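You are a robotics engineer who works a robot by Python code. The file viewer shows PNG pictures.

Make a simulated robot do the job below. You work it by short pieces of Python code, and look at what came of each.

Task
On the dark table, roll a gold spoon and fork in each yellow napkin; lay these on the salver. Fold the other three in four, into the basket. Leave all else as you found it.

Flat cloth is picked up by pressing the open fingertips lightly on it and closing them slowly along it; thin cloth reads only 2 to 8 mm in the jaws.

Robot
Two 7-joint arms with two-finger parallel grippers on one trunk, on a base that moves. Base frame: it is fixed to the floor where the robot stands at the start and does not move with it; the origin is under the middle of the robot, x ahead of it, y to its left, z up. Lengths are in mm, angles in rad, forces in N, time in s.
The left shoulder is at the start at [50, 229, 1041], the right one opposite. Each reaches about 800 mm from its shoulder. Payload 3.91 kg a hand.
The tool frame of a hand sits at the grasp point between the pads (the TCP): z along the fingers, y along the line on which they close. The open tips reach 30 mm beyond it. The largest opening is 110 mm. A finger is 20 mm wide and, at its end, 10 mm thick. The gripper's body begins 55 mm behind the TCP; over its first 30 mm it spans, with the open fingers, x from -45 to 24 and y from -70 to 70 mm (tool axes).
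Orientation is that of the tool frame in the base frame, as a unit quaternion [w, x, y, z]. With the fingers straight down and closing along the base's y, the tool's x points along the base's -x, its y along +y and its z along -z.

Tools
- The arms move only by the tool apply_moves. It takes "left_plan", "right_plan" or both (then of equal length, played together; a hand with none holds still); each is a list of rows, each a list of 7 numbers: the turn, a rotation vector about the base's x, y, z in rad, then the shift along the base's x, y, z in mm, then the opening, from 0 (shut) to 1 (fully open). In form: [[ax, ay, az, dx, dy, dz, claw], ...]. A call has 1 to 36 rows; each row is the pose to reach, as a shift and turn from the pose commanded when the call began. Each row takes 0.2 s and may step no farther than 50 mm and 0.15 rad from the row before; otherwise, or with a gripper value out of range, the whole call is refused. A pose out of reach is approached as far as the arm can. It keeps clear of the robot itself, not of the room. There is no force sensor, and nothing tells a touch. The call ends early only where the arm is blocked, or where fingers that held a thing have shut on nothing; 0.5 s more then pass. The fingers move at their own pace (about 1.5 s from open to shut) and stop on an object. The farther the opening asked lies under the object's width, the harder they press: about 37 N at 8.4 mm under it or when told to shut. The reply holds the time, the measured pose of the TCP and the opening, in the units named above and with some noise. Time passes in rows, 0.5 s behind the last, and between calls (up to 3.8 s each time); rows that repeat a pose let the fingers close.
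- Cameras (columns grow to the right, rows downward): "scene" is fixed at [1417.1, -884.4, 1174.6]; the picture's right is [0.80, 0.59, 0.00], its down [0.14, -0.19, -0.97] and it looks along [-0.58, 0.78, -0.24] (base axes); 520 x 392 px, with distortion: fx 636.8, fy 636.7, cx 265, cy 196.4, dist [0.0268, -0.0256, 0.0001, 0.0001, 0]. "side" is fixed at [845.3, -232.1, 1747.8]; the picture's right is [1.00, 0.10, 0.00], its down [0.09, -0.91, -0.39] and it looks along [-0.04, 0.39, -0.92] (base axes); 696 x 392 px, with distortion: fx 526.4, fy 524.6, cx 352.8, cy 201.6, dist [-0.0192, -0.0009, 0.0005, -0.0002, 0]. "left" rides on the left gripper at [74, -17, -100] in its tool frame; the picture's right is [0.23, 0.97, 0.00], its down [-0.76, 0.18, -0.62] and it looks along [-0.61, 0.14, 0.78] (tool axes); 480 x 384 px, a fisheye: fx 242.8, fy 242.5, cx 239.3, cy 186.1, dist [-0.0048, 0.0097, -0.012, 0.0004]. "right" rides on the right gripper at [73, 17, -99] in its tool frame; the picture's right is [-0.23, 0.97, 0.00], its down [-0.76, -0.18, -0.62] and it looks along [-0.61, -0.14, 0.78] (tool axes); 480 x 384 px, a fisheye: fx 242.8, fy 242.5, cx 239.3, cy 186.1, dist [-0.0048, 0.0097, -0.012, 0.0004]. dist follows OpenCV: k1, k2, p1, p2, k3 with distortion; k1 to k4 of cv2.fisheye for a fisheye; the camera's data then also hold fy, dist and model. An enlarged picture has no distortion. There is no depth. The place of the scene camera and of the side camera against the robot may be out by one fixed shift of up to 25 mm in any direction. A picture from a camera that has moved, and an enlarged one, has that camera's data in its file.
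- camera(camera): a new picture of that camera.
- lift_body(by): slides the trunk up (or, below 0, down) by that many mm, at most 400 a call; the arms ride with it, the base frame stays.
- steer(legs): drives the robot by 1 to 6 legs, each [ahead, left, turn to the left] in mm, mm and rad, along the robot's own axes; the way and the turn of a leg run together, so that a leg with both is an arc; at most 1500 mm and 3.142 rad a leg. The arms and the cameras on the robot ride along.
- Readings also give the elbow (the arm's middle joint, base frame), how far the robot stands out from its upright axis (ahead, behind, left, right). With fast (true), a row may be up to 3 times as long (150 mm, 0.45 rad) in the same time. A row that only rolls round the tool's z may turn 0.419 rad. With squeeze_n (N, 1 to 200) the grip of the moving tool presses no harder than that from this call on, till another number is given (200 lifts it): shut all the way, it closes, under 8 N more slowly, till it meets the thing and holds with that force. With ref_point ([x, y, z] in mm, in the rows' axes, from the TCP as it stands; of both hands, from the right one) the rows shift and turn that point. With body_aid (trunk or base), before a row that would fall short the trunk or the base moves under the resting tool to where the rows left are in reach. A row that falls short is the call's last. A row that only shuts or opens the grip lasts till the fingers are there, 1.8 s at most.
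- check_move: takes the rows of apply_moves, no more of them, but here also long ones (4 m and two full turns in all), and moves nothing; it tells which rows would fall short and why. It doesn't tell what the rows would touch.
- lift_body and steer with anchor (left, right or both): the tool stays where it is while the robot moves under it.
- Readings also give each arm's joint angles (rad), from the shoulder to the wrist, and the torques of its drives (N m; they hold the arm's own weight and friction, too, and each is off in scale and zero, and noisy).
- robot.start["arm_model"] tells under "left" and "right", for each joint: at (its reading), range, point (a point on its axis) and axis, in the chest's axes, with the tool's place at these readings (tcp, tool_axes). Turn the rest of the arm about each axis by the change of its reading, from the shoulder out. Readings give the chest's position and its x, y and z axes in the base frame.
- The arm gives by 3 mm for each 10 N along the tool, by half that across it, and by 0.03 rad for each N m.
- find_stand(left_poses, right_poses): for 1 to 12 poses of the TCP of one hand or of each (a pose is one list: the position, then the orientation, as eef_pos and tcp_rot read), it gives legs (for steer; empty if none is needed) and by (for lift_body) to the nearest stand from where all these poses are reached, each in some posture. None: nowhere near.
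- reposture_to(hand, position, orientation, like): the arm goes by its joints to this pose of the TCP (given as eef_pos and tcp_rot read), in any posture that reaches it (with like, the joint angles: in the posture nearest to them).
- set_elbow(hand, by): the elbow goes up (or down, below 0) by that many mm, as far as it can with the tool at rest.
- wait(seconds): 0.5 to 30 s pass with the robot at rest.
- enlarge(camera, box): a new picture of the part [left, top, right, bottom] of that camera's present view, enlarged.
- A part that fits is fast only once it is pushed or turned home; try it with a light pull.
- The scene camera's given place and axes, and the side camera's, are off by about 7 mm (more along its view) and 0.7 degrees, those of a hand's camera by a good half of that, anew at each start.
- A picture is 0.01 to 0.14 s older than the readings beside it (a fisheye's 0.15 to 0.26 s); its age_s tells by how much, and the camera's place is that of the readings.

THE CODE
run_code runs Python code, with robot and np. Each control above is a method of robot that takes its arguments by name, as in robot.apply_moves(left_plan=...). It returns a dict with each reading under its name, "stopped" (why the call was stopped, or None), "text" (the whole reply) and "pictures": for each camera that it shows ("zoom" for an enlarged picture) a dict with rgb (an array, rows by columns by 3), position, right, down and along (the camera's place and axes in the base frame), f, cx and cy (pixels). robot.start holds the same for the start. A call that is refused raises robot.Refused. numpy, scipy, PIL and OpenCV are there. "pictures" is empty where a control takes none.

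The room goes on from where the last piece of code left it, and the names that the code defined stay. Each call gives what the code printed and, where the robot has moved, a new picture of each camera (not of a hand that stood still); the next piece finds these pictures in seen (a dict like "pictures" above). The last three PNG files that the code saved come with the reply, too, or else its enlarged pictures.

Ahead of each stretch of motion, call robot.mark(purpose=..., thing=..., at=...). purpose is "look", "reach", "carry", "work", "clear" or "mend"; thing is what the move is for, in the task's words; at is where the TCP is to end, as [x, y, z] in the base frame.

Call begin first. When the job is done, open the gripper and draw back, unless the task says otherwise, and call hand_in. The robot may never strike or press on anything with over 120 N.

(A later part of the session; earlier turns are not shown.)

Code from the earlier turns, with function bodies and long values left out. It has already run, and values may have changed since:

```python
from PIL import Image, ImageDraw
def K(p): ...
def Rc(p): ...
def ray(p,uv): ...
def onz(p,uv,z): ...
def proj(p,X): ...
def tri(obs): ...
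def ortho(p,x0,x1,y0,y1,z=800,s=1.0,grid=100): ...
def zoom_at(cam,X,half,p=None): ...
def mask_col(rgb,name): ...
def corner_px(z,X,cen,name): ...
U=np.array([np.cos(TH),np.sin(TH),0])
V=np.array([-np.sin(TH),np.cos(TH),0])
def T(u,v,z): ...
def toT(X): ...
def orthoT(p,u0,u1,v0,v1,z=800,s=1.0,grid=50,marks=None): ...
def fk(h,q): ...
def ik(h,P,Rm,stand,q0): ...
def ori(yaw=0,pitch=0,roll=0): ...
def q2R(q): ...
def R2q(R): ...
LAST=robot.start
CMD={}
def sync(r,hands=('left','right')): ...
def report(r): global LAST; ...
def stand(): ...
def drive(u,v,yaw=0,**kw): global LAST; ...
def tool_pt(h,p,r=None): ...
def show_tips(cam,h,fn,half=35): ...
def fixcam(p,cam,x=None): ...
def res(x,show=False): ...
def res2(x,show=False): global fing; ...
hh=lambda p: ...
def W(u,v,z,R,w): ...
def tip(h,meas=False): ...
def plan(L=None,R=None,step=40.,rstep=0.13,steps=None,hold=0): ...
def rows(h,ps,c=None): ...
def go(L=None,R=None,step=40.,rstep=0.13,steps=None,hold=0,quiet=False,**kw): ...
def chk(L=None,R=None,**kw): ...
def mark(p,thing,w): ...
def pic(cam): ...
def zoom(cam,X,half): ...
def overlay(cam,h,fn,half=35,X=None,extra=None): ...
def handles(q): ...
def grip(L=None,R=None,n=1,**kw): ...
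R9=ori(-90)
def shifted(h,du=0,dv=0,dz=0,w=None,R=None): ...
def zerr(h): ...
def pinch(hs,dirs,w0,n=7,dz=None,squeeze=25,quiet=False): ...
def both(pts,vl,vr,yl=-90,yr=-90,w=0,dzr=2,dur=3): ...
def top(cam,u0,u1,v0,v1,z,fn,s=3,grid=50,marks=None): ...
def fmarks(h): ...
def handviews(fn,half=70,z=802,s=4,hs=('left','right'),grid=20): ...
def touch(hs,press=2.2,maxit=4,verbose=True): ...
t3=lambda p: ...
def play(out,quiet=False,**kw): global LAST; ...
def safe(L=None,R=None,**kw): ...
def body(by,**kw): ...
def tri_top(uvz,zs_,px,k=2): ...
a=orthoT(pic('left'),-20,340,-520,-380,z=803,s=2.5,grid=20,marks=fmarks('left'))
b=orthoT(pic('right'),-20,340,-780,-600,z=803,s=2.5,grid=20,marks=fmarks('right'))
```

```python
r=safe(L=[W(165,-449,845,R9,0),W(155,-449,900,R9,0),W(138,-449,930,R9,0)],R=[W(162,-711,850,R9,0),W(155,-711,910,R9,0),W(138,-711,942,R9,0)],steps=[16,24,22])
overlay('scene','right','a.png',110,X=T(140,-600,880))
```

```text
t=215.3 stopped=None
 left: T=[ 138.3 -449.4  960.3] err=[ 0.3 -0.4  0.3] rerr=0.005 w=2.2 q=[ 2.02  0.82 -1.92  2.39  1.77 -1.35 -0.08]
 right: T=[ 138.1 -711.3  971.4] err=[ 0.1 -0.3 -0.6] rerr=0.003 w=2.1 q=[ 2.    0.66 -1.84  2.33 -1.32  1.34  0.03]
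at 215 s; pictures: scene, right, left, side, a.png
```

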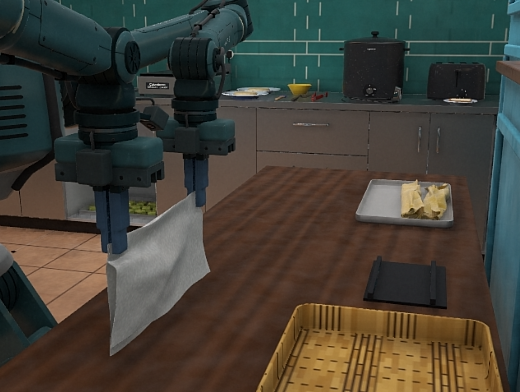

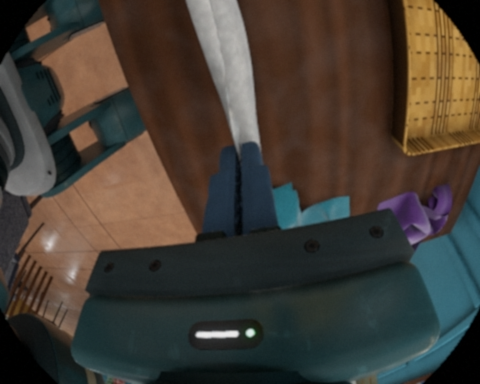

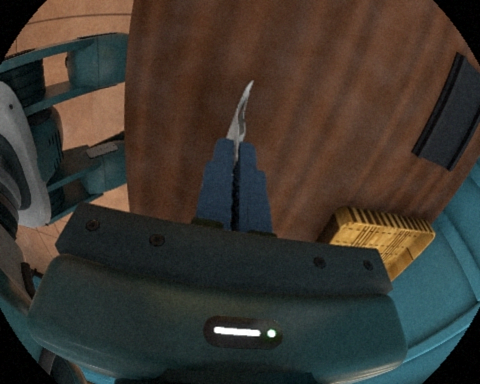

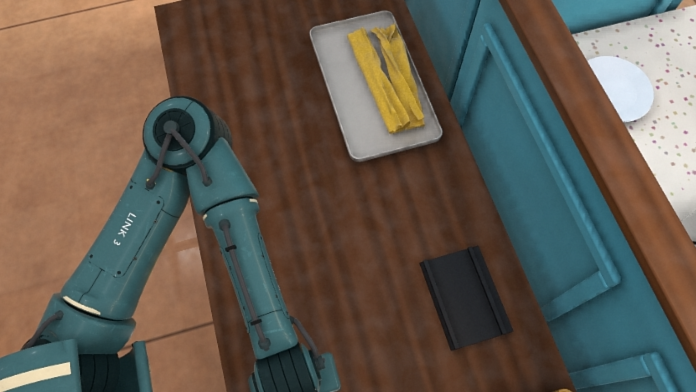

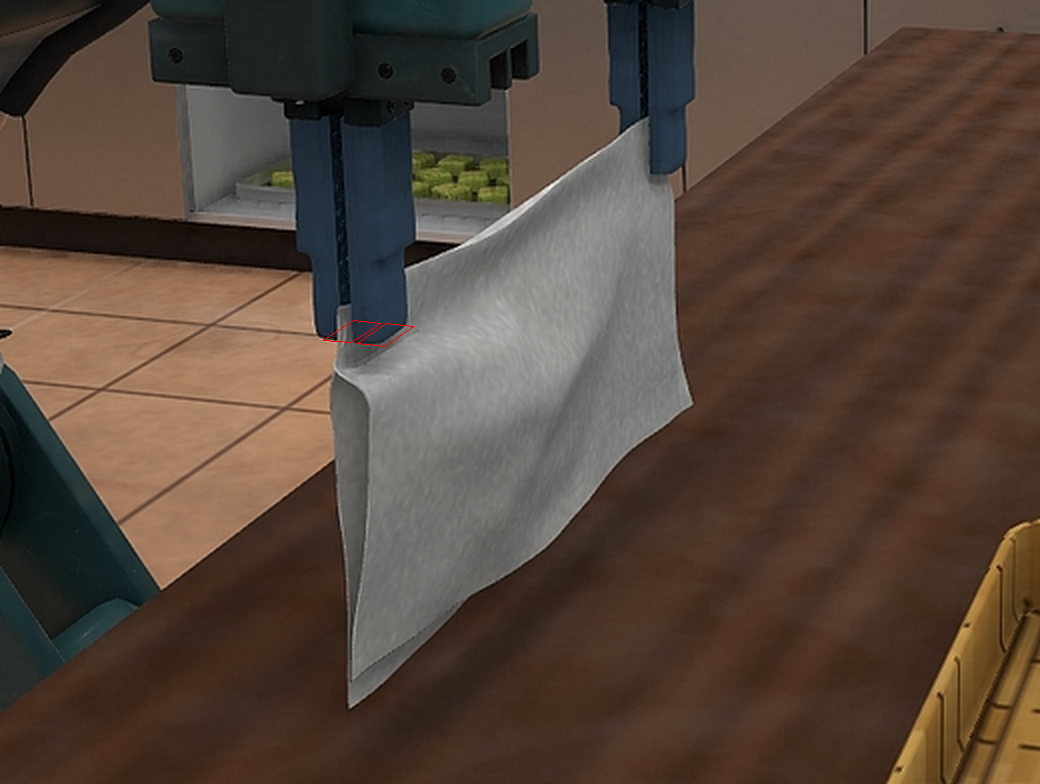

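```python
ptsR=[(165,930,-4),(215,893,-12),(262,845,-22),(282,816,-25)]
wl=[W(u-12*i/3,-449,z-11*(1-i/3),ori(-90,p),0) for i,(u,z,p) in enumerate(ptsR)]
wr=[W(u,-711,z,ori(-90,p),0) for u,z,p in ptsR]
mark('work','white napkin',wr[-1])
r=safe(L=wl,R=wr,step=17)
overlay('scene','right','a.png',110,X=T(200,-600,830))
```

```text
t=218.7 stopped=None
 left: T=[ 282.6 -449.7  843.6] err=[-0.1 -0.7  0.4] rerr=0.005 w=2.2 q=[ 1.61  0.48 -1.99  1.4   2.02 -1.48 -0.76]
 right: T=[ 294.1 -710.9  842.4] err=[-0.6  0.1 -0.8] rerr=0.006 w=2.1 q=[ 1.57  0.37 -1.94  1.3  -1.13  1.5  -0.72]
at 219 s; pictures: scene, right, left, side, a.png
```

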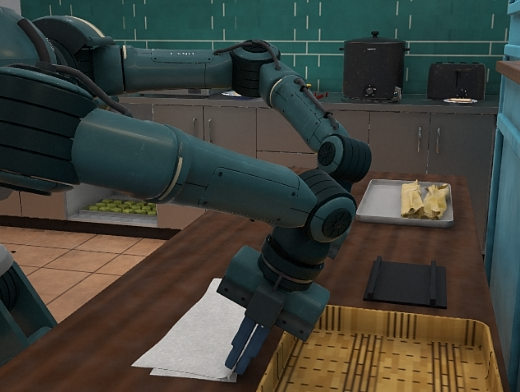

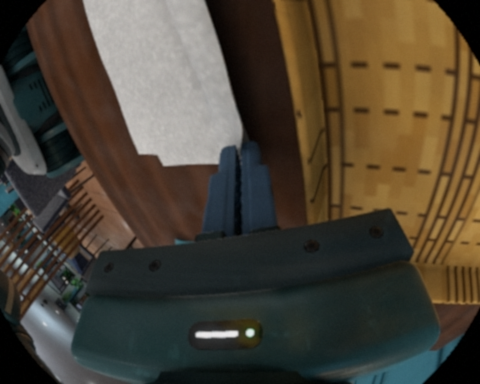

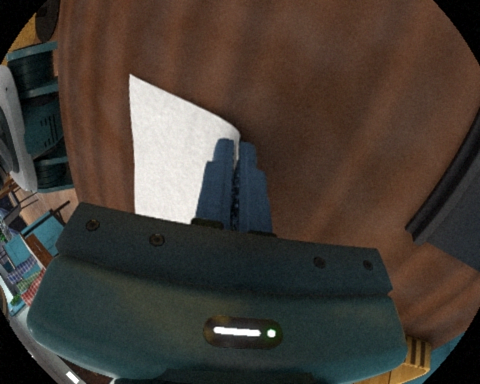

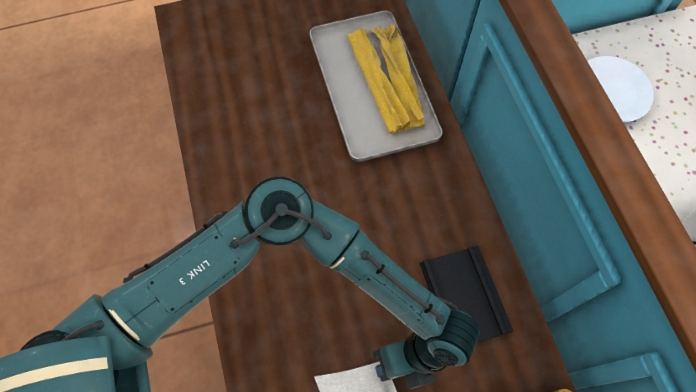

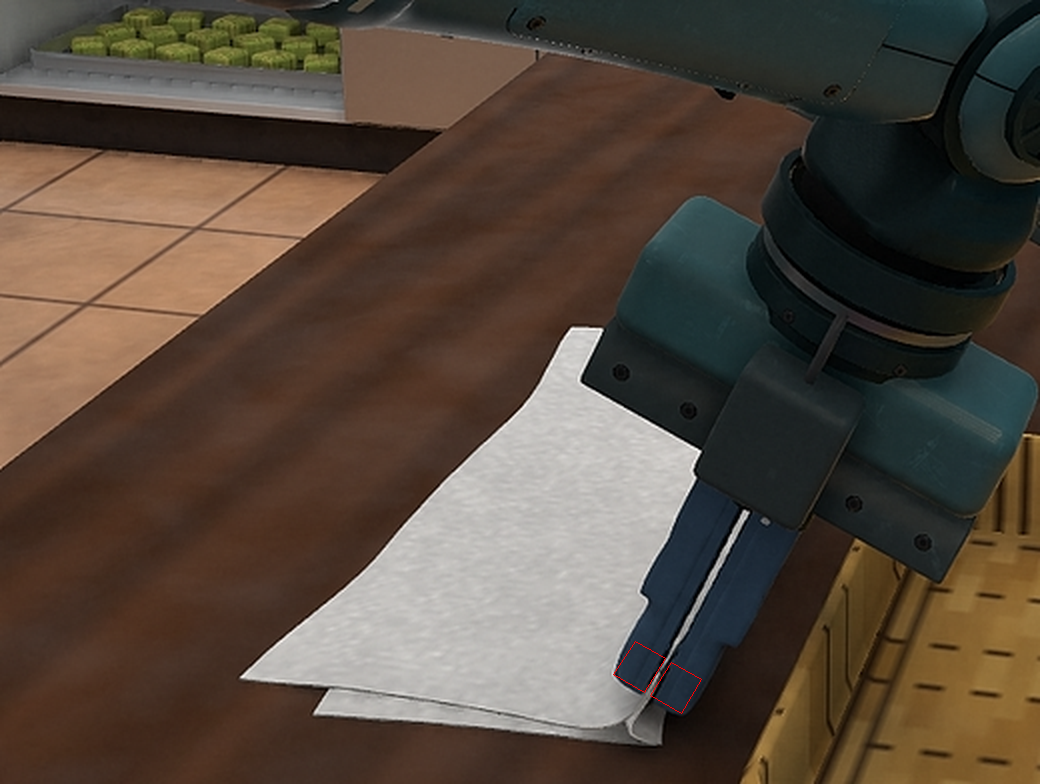

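```python
mark('clear','white napkin',W(290,-711,870,R9,30))
grip(L=18,R=18,quiet=True)
wl=[W(287,-449,845,ori(-90,-22),24),W(255,-465,915,ori(-55,-8),45),W(190,-490,935,ori(-15,0),56)]
wr=[W(298,-711,845,ori(-90,-22),24),W(296,-700,915,ori(-125,-8),45),W(280,-690,935,ori(-165,0),56)]
r=safe(L=wl,R=wr,steps=[15,35,35])
overlay('scene','right','a.png',110,X=T(200,-600,830))
a=orthoT(pic('left'),80,360,-780,-380,z=804,s=2.5,grid=20); b=orthoT(pic('right'),80,360,-780,-380,z=804,s=2.5,grid=20)
a.save('b.png'); top('scene',80,360,-780,-380,804,'c.png',s=2.5,grid=20)
```

```text
t=222.7 stopped=None
 left: T=[ 189.5 -490.3  964.9] err=[-0.5 -0.3 -0.1] rerr=0.002 w=55.7 q=[ 2.13  0.58 -2.06  2.16  1.89 -1.2   1.13]
 right: T=[ 279.7 -689.4  964.6] err=[-0.3  0.6 -0.4] rerr=0.007 w=57.1 q=[ 2.02  0.45 -2.02  1.78 -1.21  1.26  0.92]
at 223 s; pictures: scene, right, left, side, a.png, b.png, c.png
```

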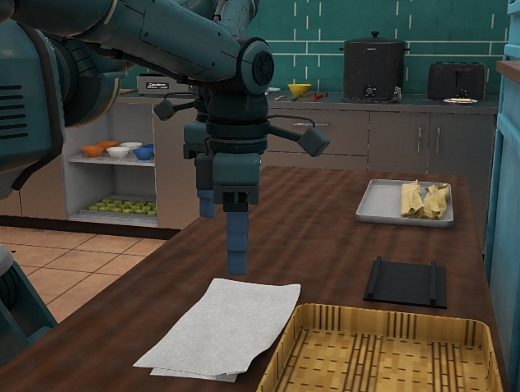

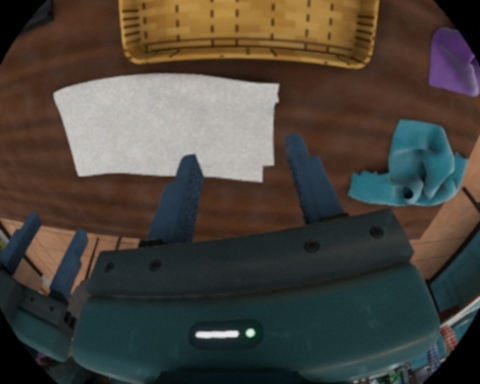

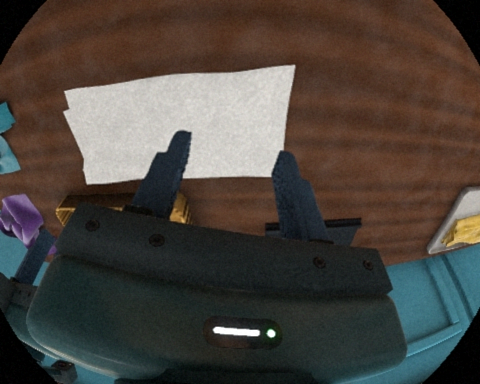

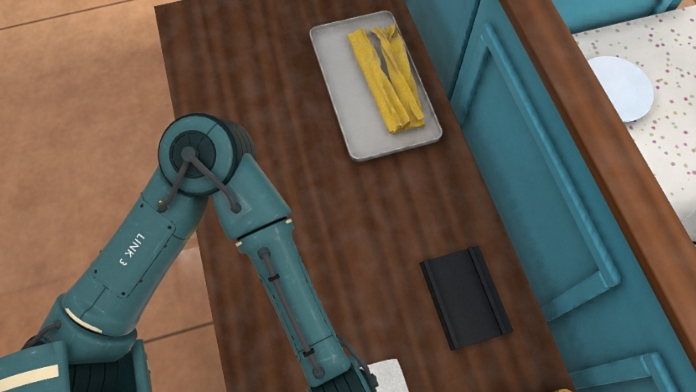

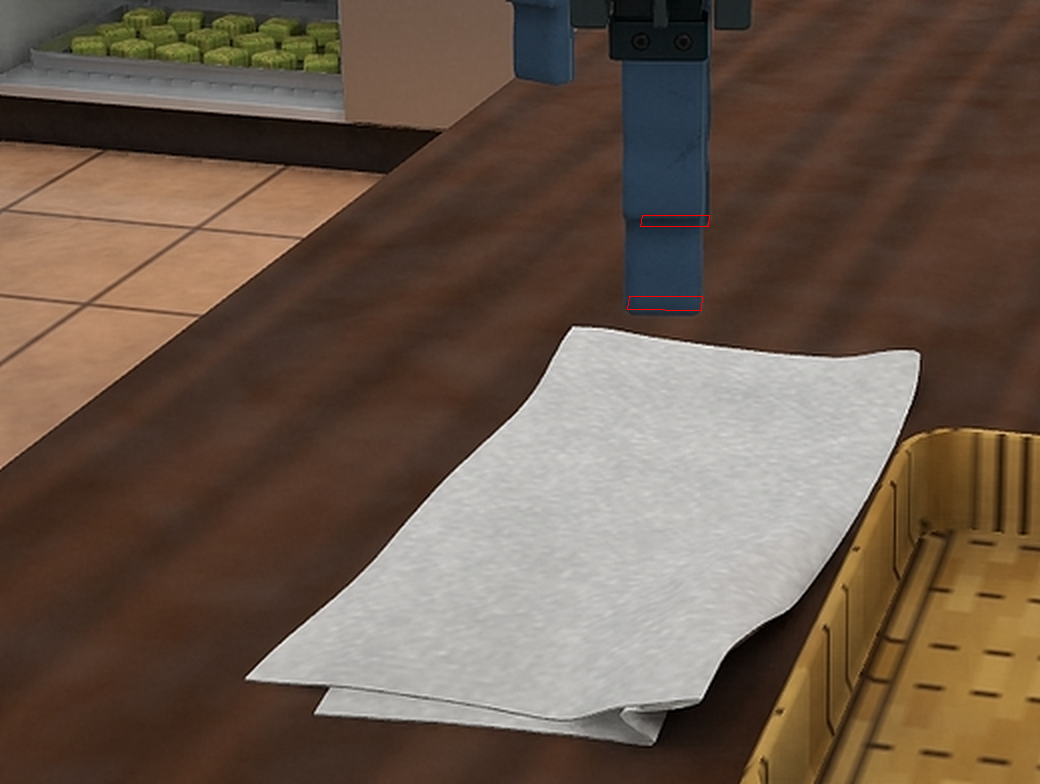

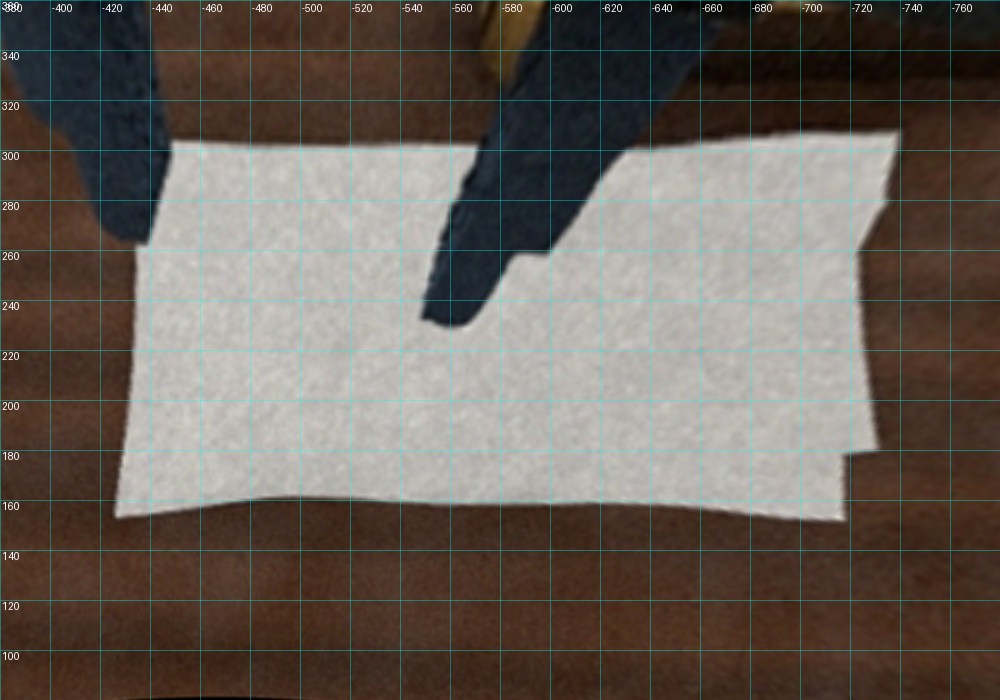

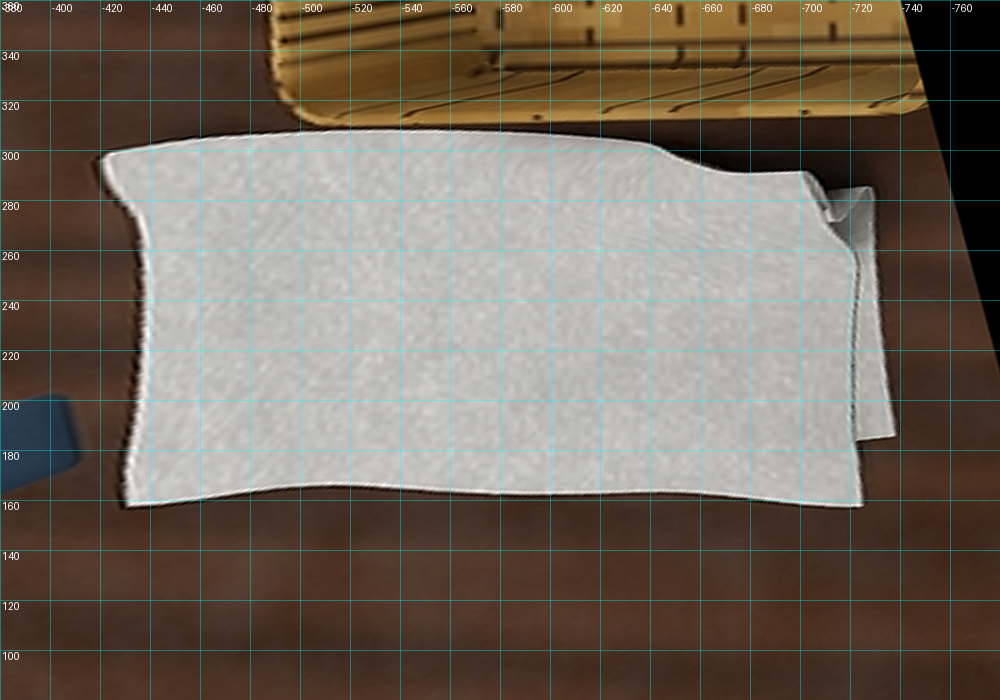

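```python
Rm=ori(-77)
wr=[W(258,-718,865,ori(-95),84),W(250,-722,826,Rm,88)]
mark('mend','white napkin',wr[-1])
r=safe(R=wr,steps=[35,20])
handviews('c.png',z=803,half=110,s=4,hs=('right',)); overlay('scene','right','a.png',80,X=T(240,-700,820))
```

```text
t=225.5 stopped=None
 left: T=[ 189.8 -490.4  964.9] err=[-0.2 -0.4 -0.1] rerr=0.002 w=55.7 q=[ 2.13  0.59 -2.06  2.15  1.89 -1.2   1.13]
 right: T=[ 250.  -721.5  855.2] err=[-0.   0.5 -0.8] rerr=0.005 w=86.6 q=[ 1.78  0.55 -2.08  1.92 -1.52  1.14 -0.5 ]
at 226 s; pictures: scene, right, side, c.png, a.png
```

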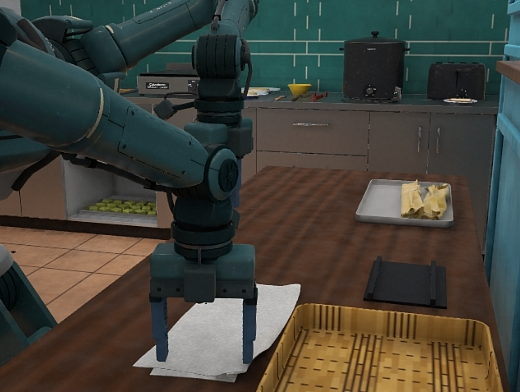

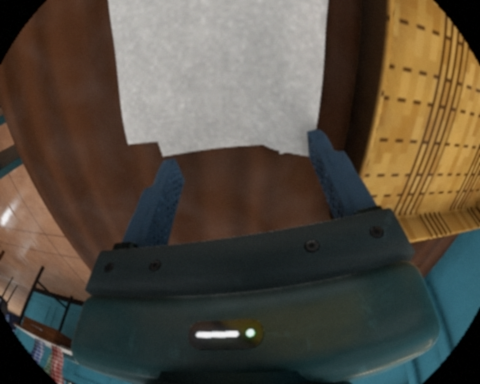

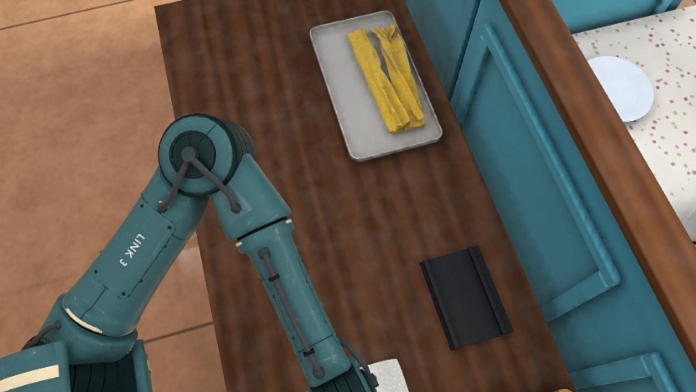

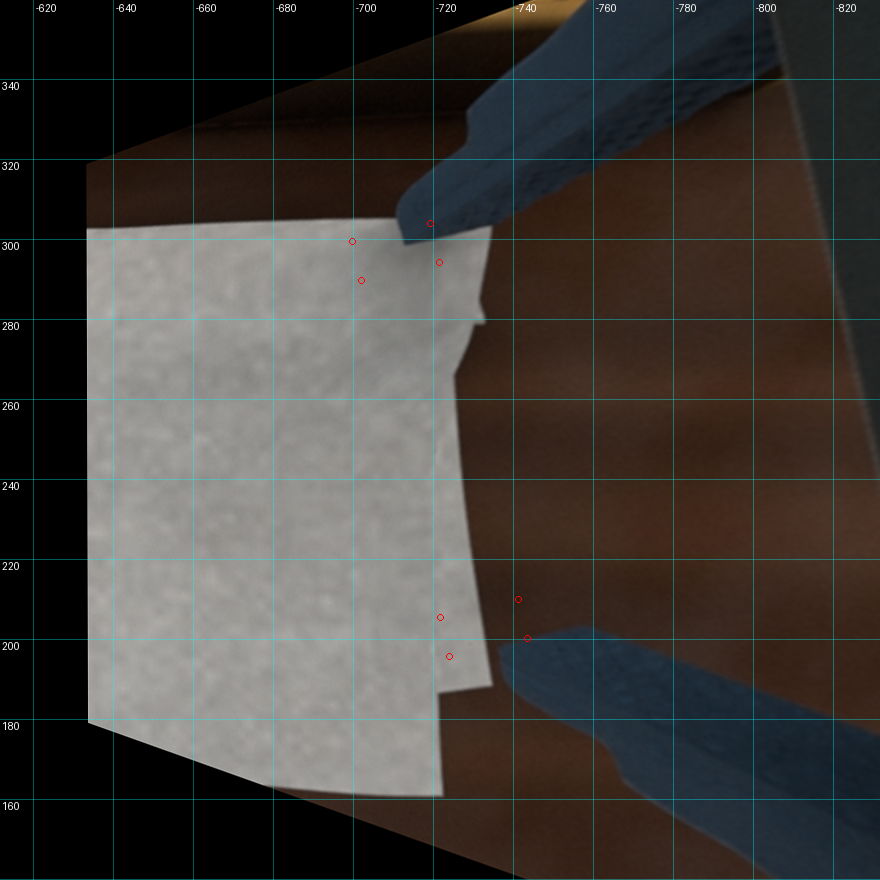

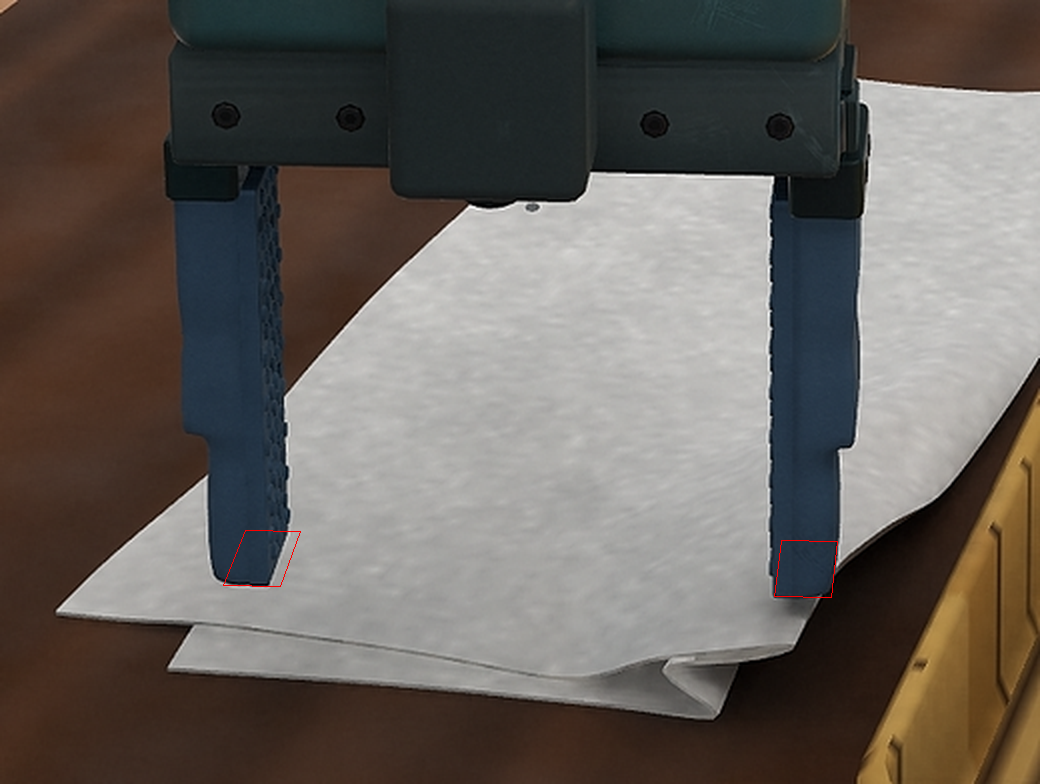

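```python
Rm=ori(-77,0.8)
safe(R=[W(249,-724,799.8,Rm,87)],step=10,quiet=True); print(zerr('right'))
overlay('scene','right','b.png',70,X=T(240,-720,810))
c=CMD['right']; ax=U*np.cos(np.radians(13))+V*np.sin(np.radians(13))
r=play({'right':[[c[0]-ax*(w-87)/2-V*(-(w-87)/2*0.2),c[1],w] for w in(92,97,102,106,110,110)]})
overlay('scene','right','a.png',70,X=T(240,-720,810))
```

```text
4.302924279720969
t=227.7 stopped=None
 left: T=[ 189.5 -490.   964.9] err=[-0.5 -0.  -0.1] rerr=0.002 w=55.7 q=[ 2.13  0.59 -2.06  2.15  1.89 -1.2   1.13]
 right: T=[ 238.7 -723.3  833.7] err=[1.3 1.  3.9] rerr=0.005 w=109.6 q=[ 1.74  0.56 -2.11  1.95 -1.6   1.1  -0.44]
at 228 s; pictures: scene, right, side, b.png, a.png
```

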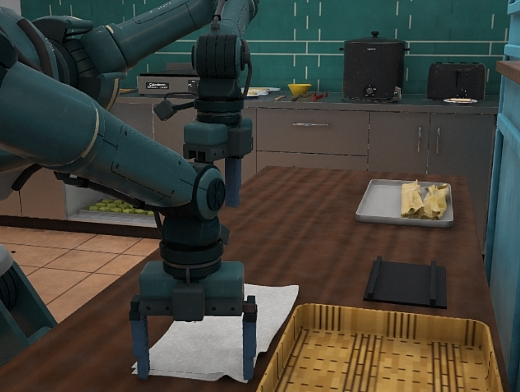

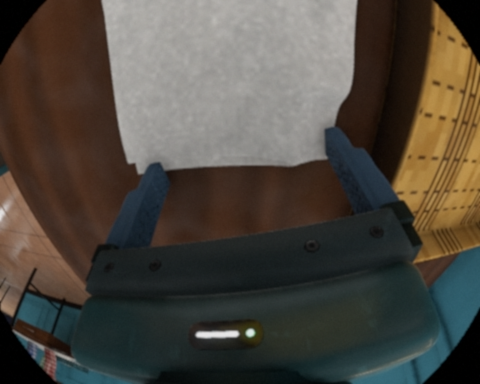

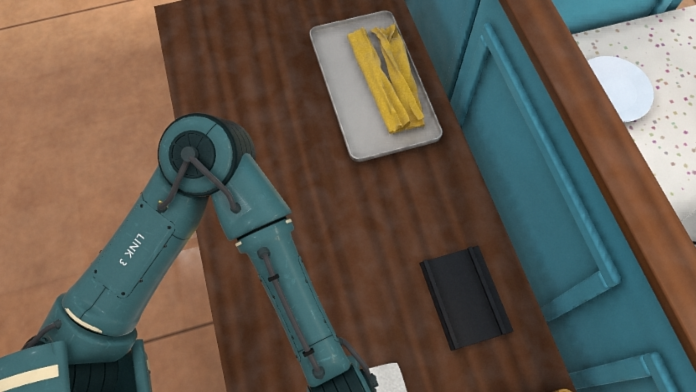

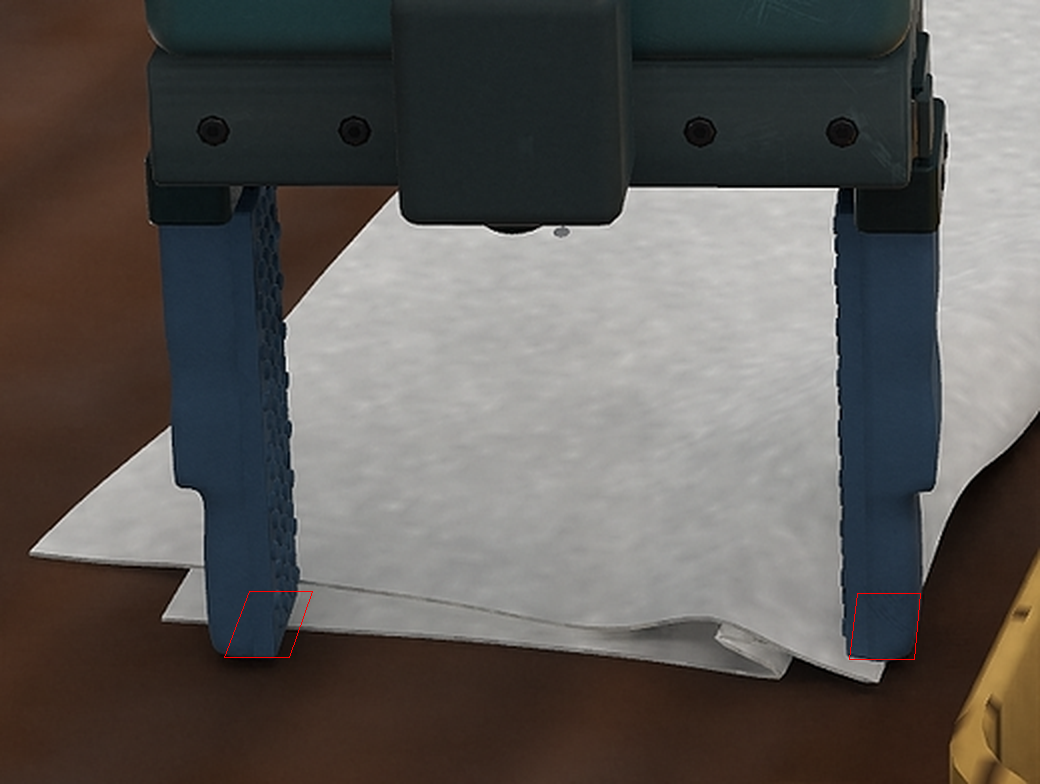

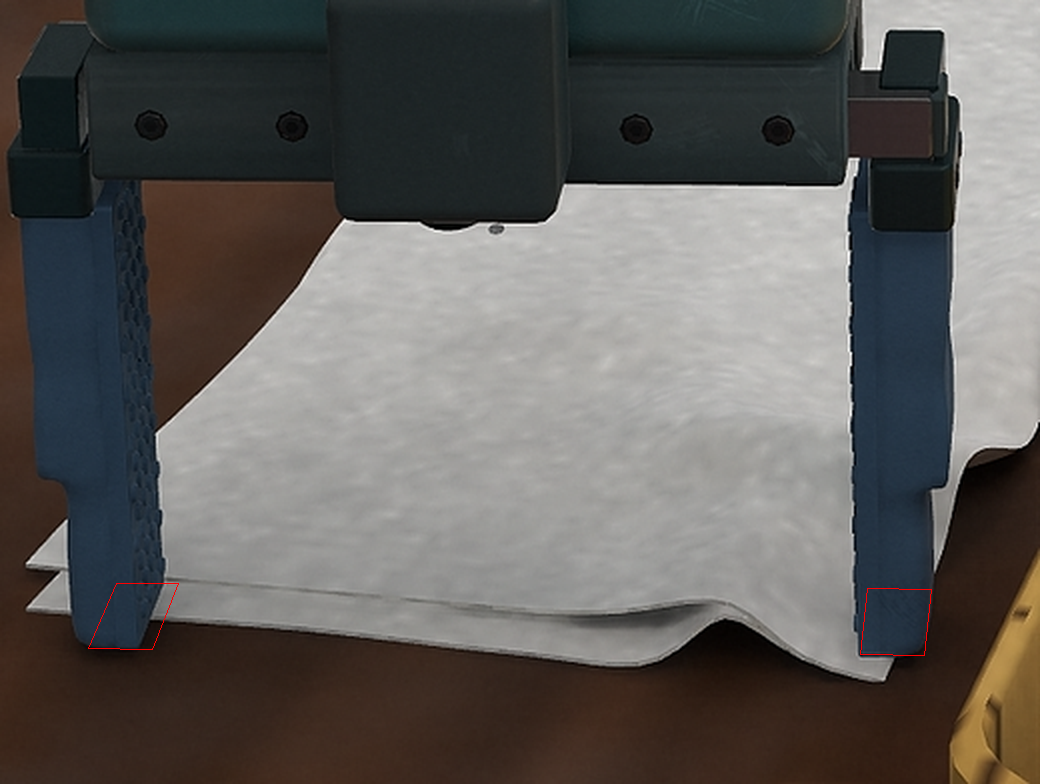

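```python
mark('reach','white napkin',W(288,-579,815,ori(180),54))
safe(R=[W(240,-722,835,Rm,100),W(280,-620,900,ori(-150),60)],L=[W(186,-470,925,ori(-10),56),W(172,-420,900,ori(0),54)],steps=[15,38],quiet=True)
r=drive(-160,-685)
wl=[W(172,-560,860,ori(0),54),W(172,-579,818,ori(0),54)]
wr=[W(290,-600,865,ori(180),54),W(290,-579,820,ori(180),54)]
r=safe(L=wl,R=wr,steps=[35,18])
a=orthoT(pic('left'),120,330,-760,-400,z=804,s=2.8,grid=20,marks=fmarks('left')); b=orthoT(pic('right'),120,330,-760,-400,z=804,s=2.8,grid=20,marks=fmarks('right'))
Image.fromarray(np.vstack([np.array(b),np.array(a)])).save('c.png')
```

```text
t=232.3 stopped=None
 left: T=[ 172.8 -505.7  930.1] err=[0. 0. 0.] rerr=0.000 w=55.7 q=[ 2.14  0.83 -2.21  2.3   1.73 -1.18  1.31]
 right: T=[ 279.6 -705.7  929.7] err=[0. 0. 0.] rerr=0.000 w=59.5 q=[ 1.89  0.25 -1.97  1.66 -1.27  1.24  0.77]
stand (array([-161.72, -686.23]), np.float64(-0.4786431526885566))
t=234.2 stopped=None
 left: T=[ 172.  -579.8  847.9] err=[-0.  -0.8 -0.1] rerr=0.005 w=55.7 q=[ 1.89  0.49 -2.22  2.18  1.53 -1.01  1.6 ]
 right: T=[ 289.9 -579.8  850. ] err=[-0.1 -0.8  0. ] rerr=0.005 w=53.6 q=[ 1.69 -0.19 -2.04  1.18 -1.25  1.18  1.26]
at 234 s; pictures: scene, right, left, side, c.png
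```

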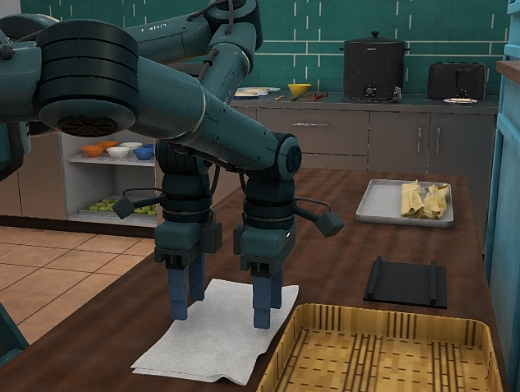

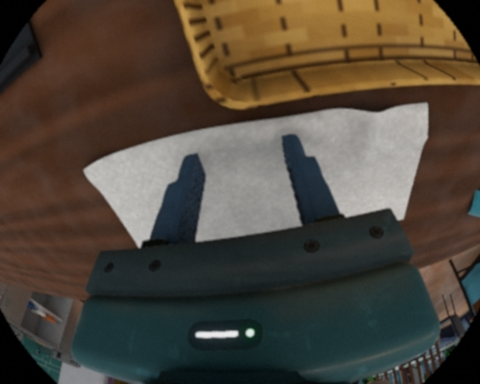

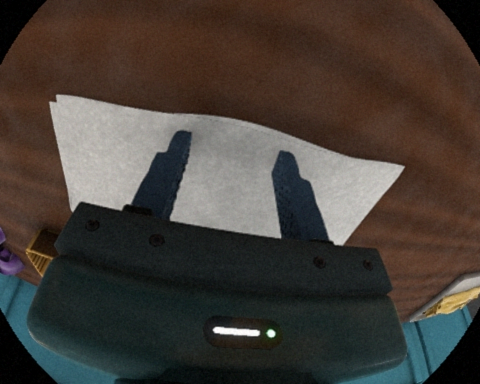

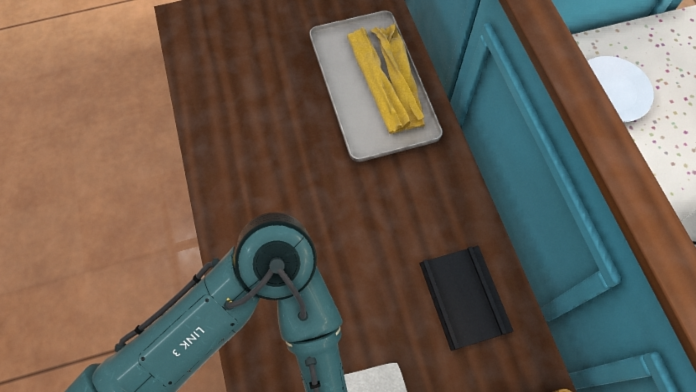

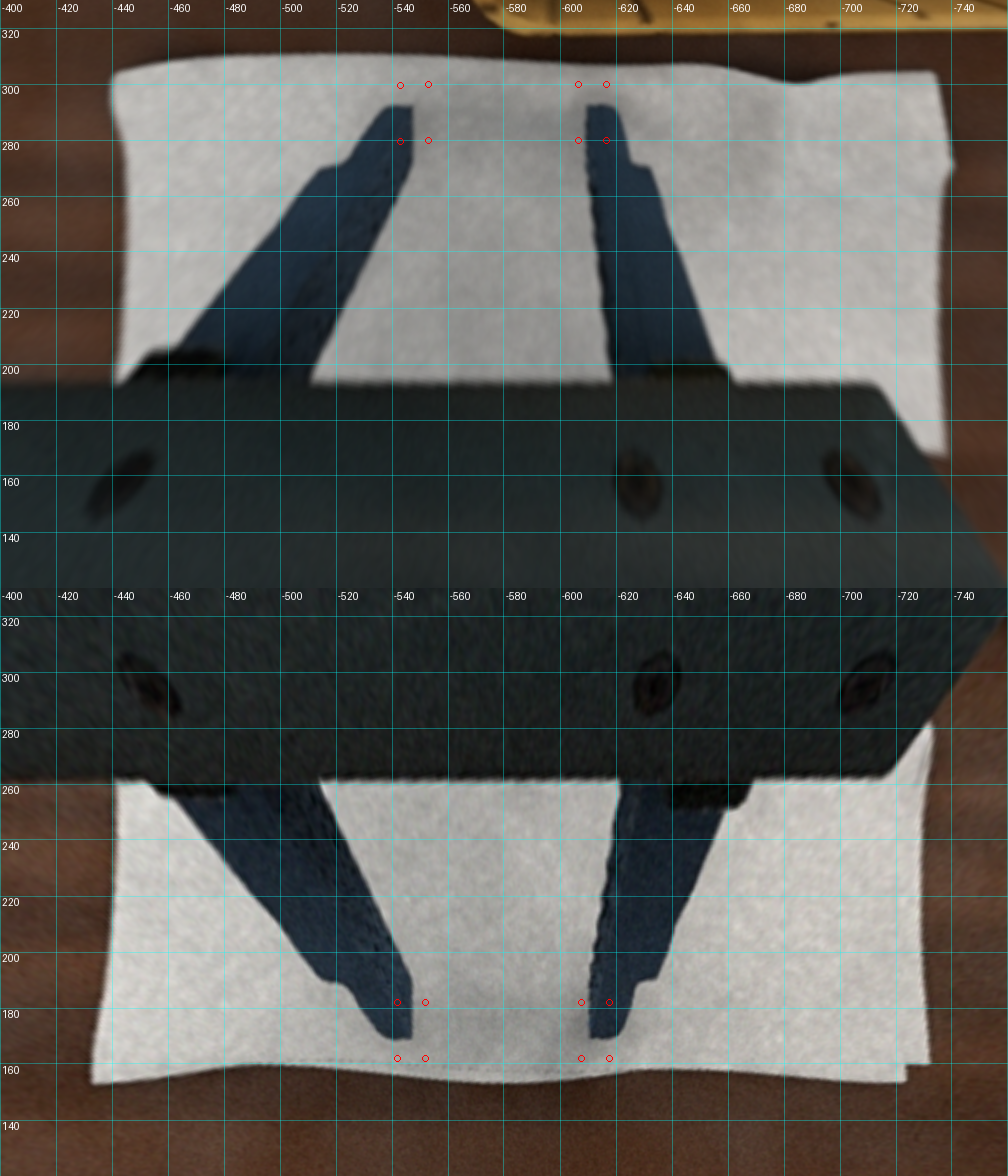

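```python
RLp=ori(0,4)
go(L=[W(163,-579.5,801.5,RLp,55)],R=[W(294,-587.5,803.5,ori(180),55)],step=8,quiet=True)
touch(['left','right'],press=3)
mark('work','white napkin',W(294,-587,975,ori(180),0))
r=pinch(['left','right'],{'left':(0,0),'right':(0,0)},55,n=10)
a=orthoT(pic('left'),120,330,-760,-400,z=804,s=2.8,grid=20,marks=fmarks('left')); b=orthoT(pic('right'),120,330,-760,-400,z=804,s=2.8,grid=20,marks=fmarks('right'))
Image.fromarray(np.vstack([np.array(b),np.array(a)])).save('c.png'); overlay('left','left','b.png',80); overlay('scene','right','a.png',90,X=T(230,-600,820))
```

```text
zerr {'left': 2.0, 'right': 2.3} {'left': 803.5, 'right': 805.8}
t=240.1 stopped=None
 left: T=[ 161.4 -580.5  833.3] err=[ 0.4 -1.   1.9] rerr=0.009 w=10.9 q=[ 1.84  0.49 -2.24  2.24  1.34 -1.01  1.77]
 right: T=[ 292.8 -587.7  835.5] err=[-1.2 -0.2  2. ] rerr=0.001 w=1.8 q=[ 1.66 -0.17 -2.06  1.18 -1.27  1.15  1.26]
at 240 s; pictures: scene, right, left, side, c.png, b.png, a.png
```

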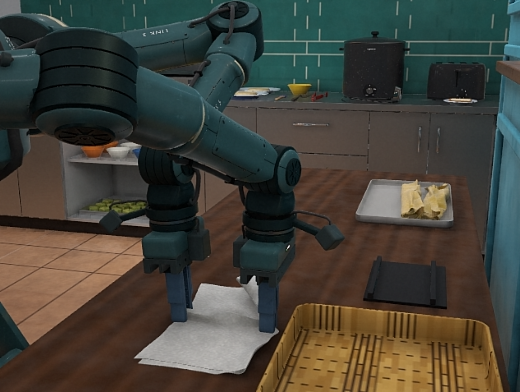

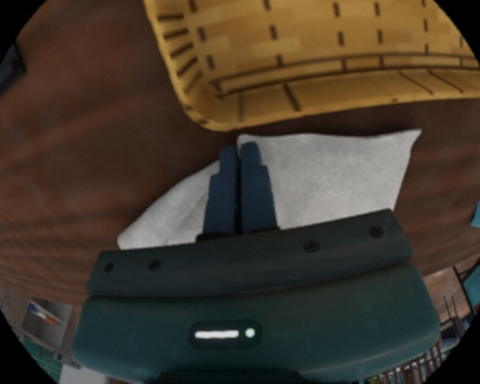

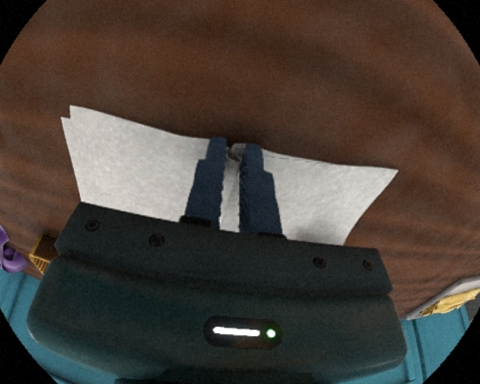

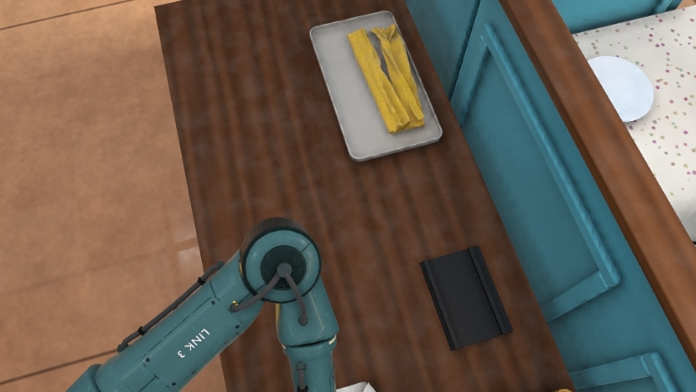

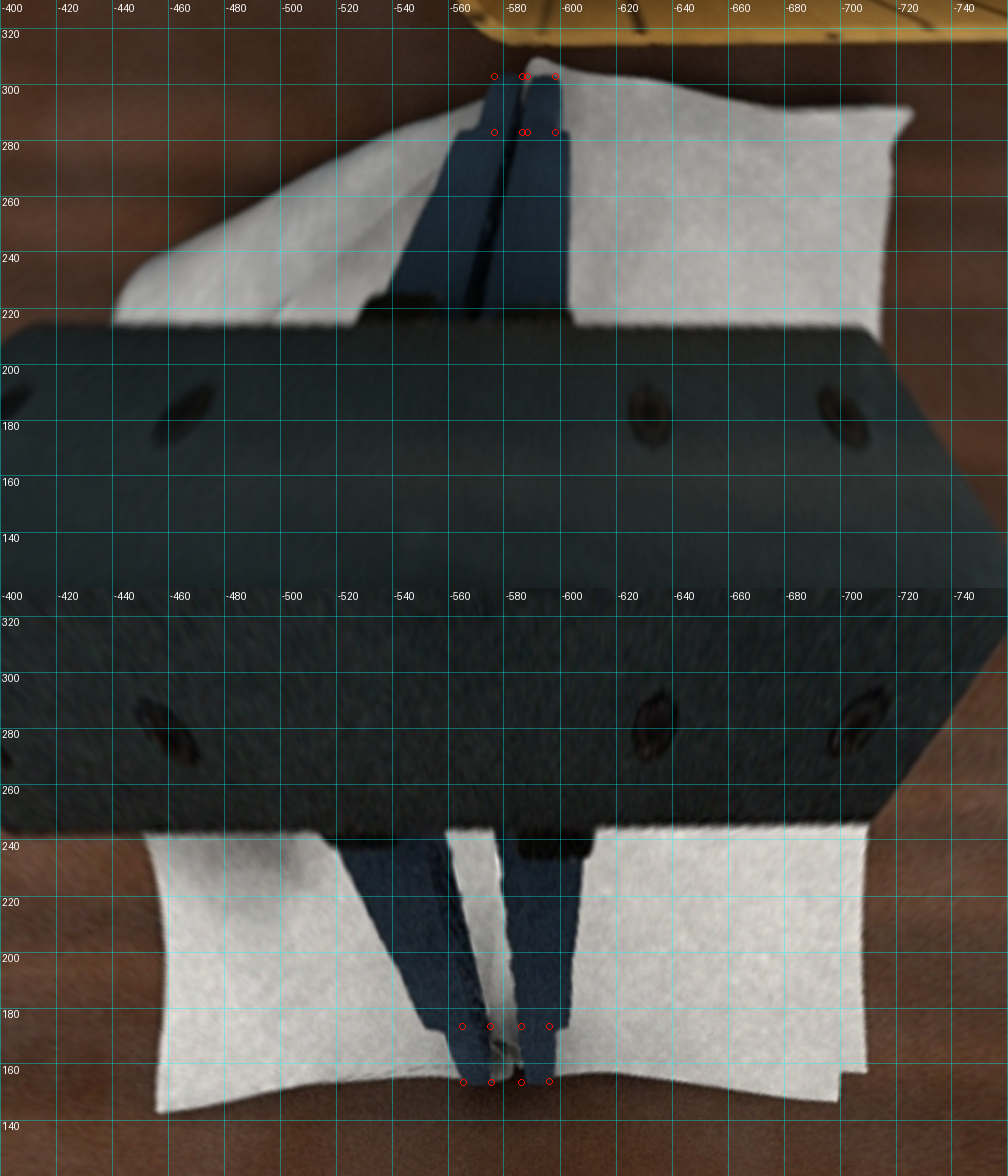

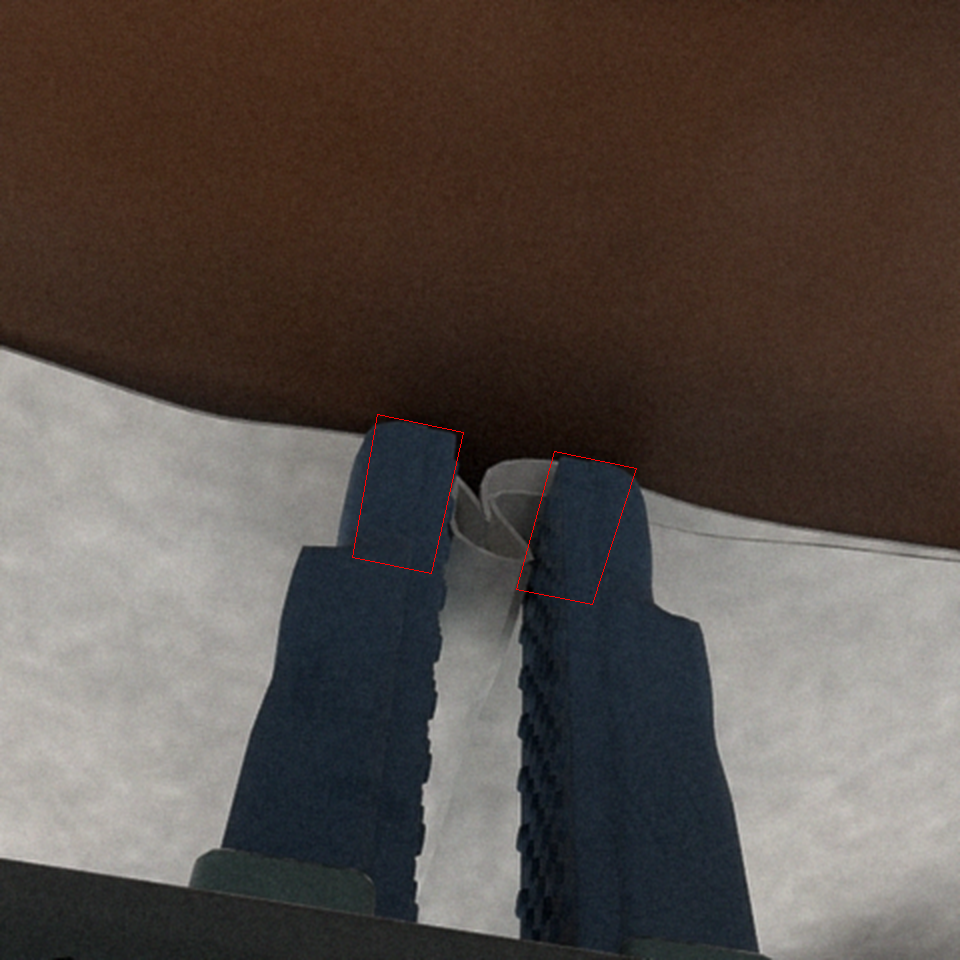

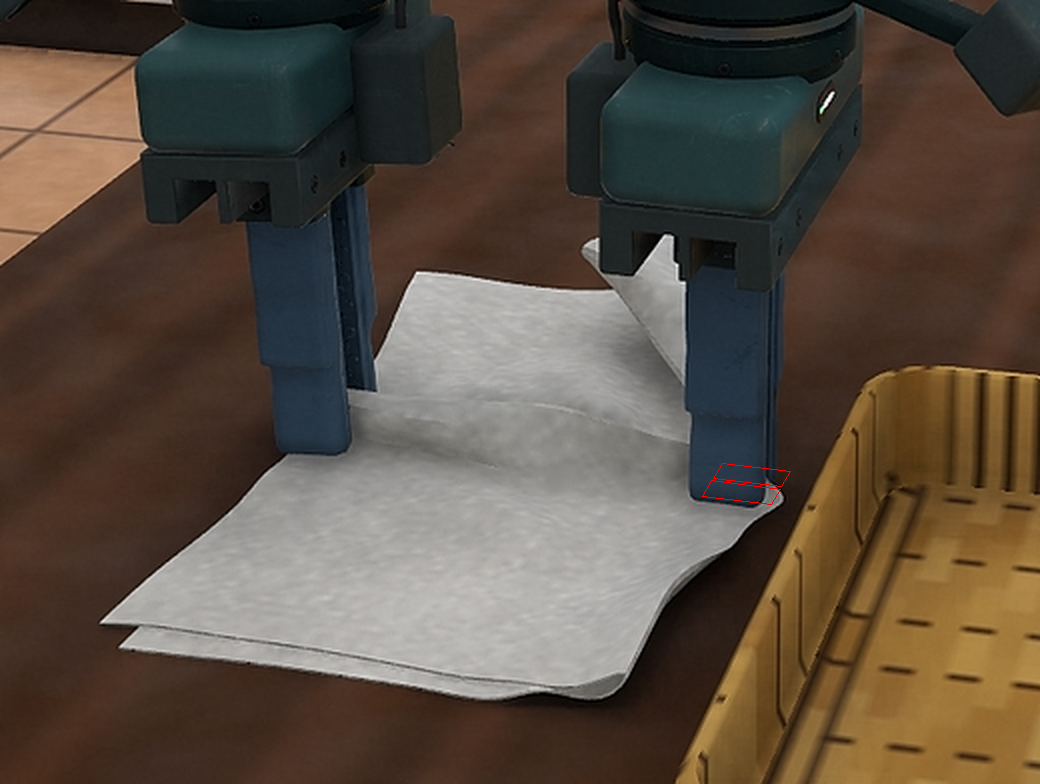

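```python
import inspect
print(tip('left'),tip('right'))
from PIL import Image
ps=[pic(c) for c in ['scene','left','right']]
for c,p in zip(['scene','left','right'],ps):
    Image.fromarray(p['rgb']).resize((p['rgb'].shape[1]*2,p['rgb'].shape[0]*2),Image.BICUBIC).save(f'/tmp/c_{c}.png')
```

```text
[ 163.  -579.5  801.5] [ 294.  -587.5  803.5]
at 240 s; pictures: c_scene.png, c_left.png, c_right.png
```

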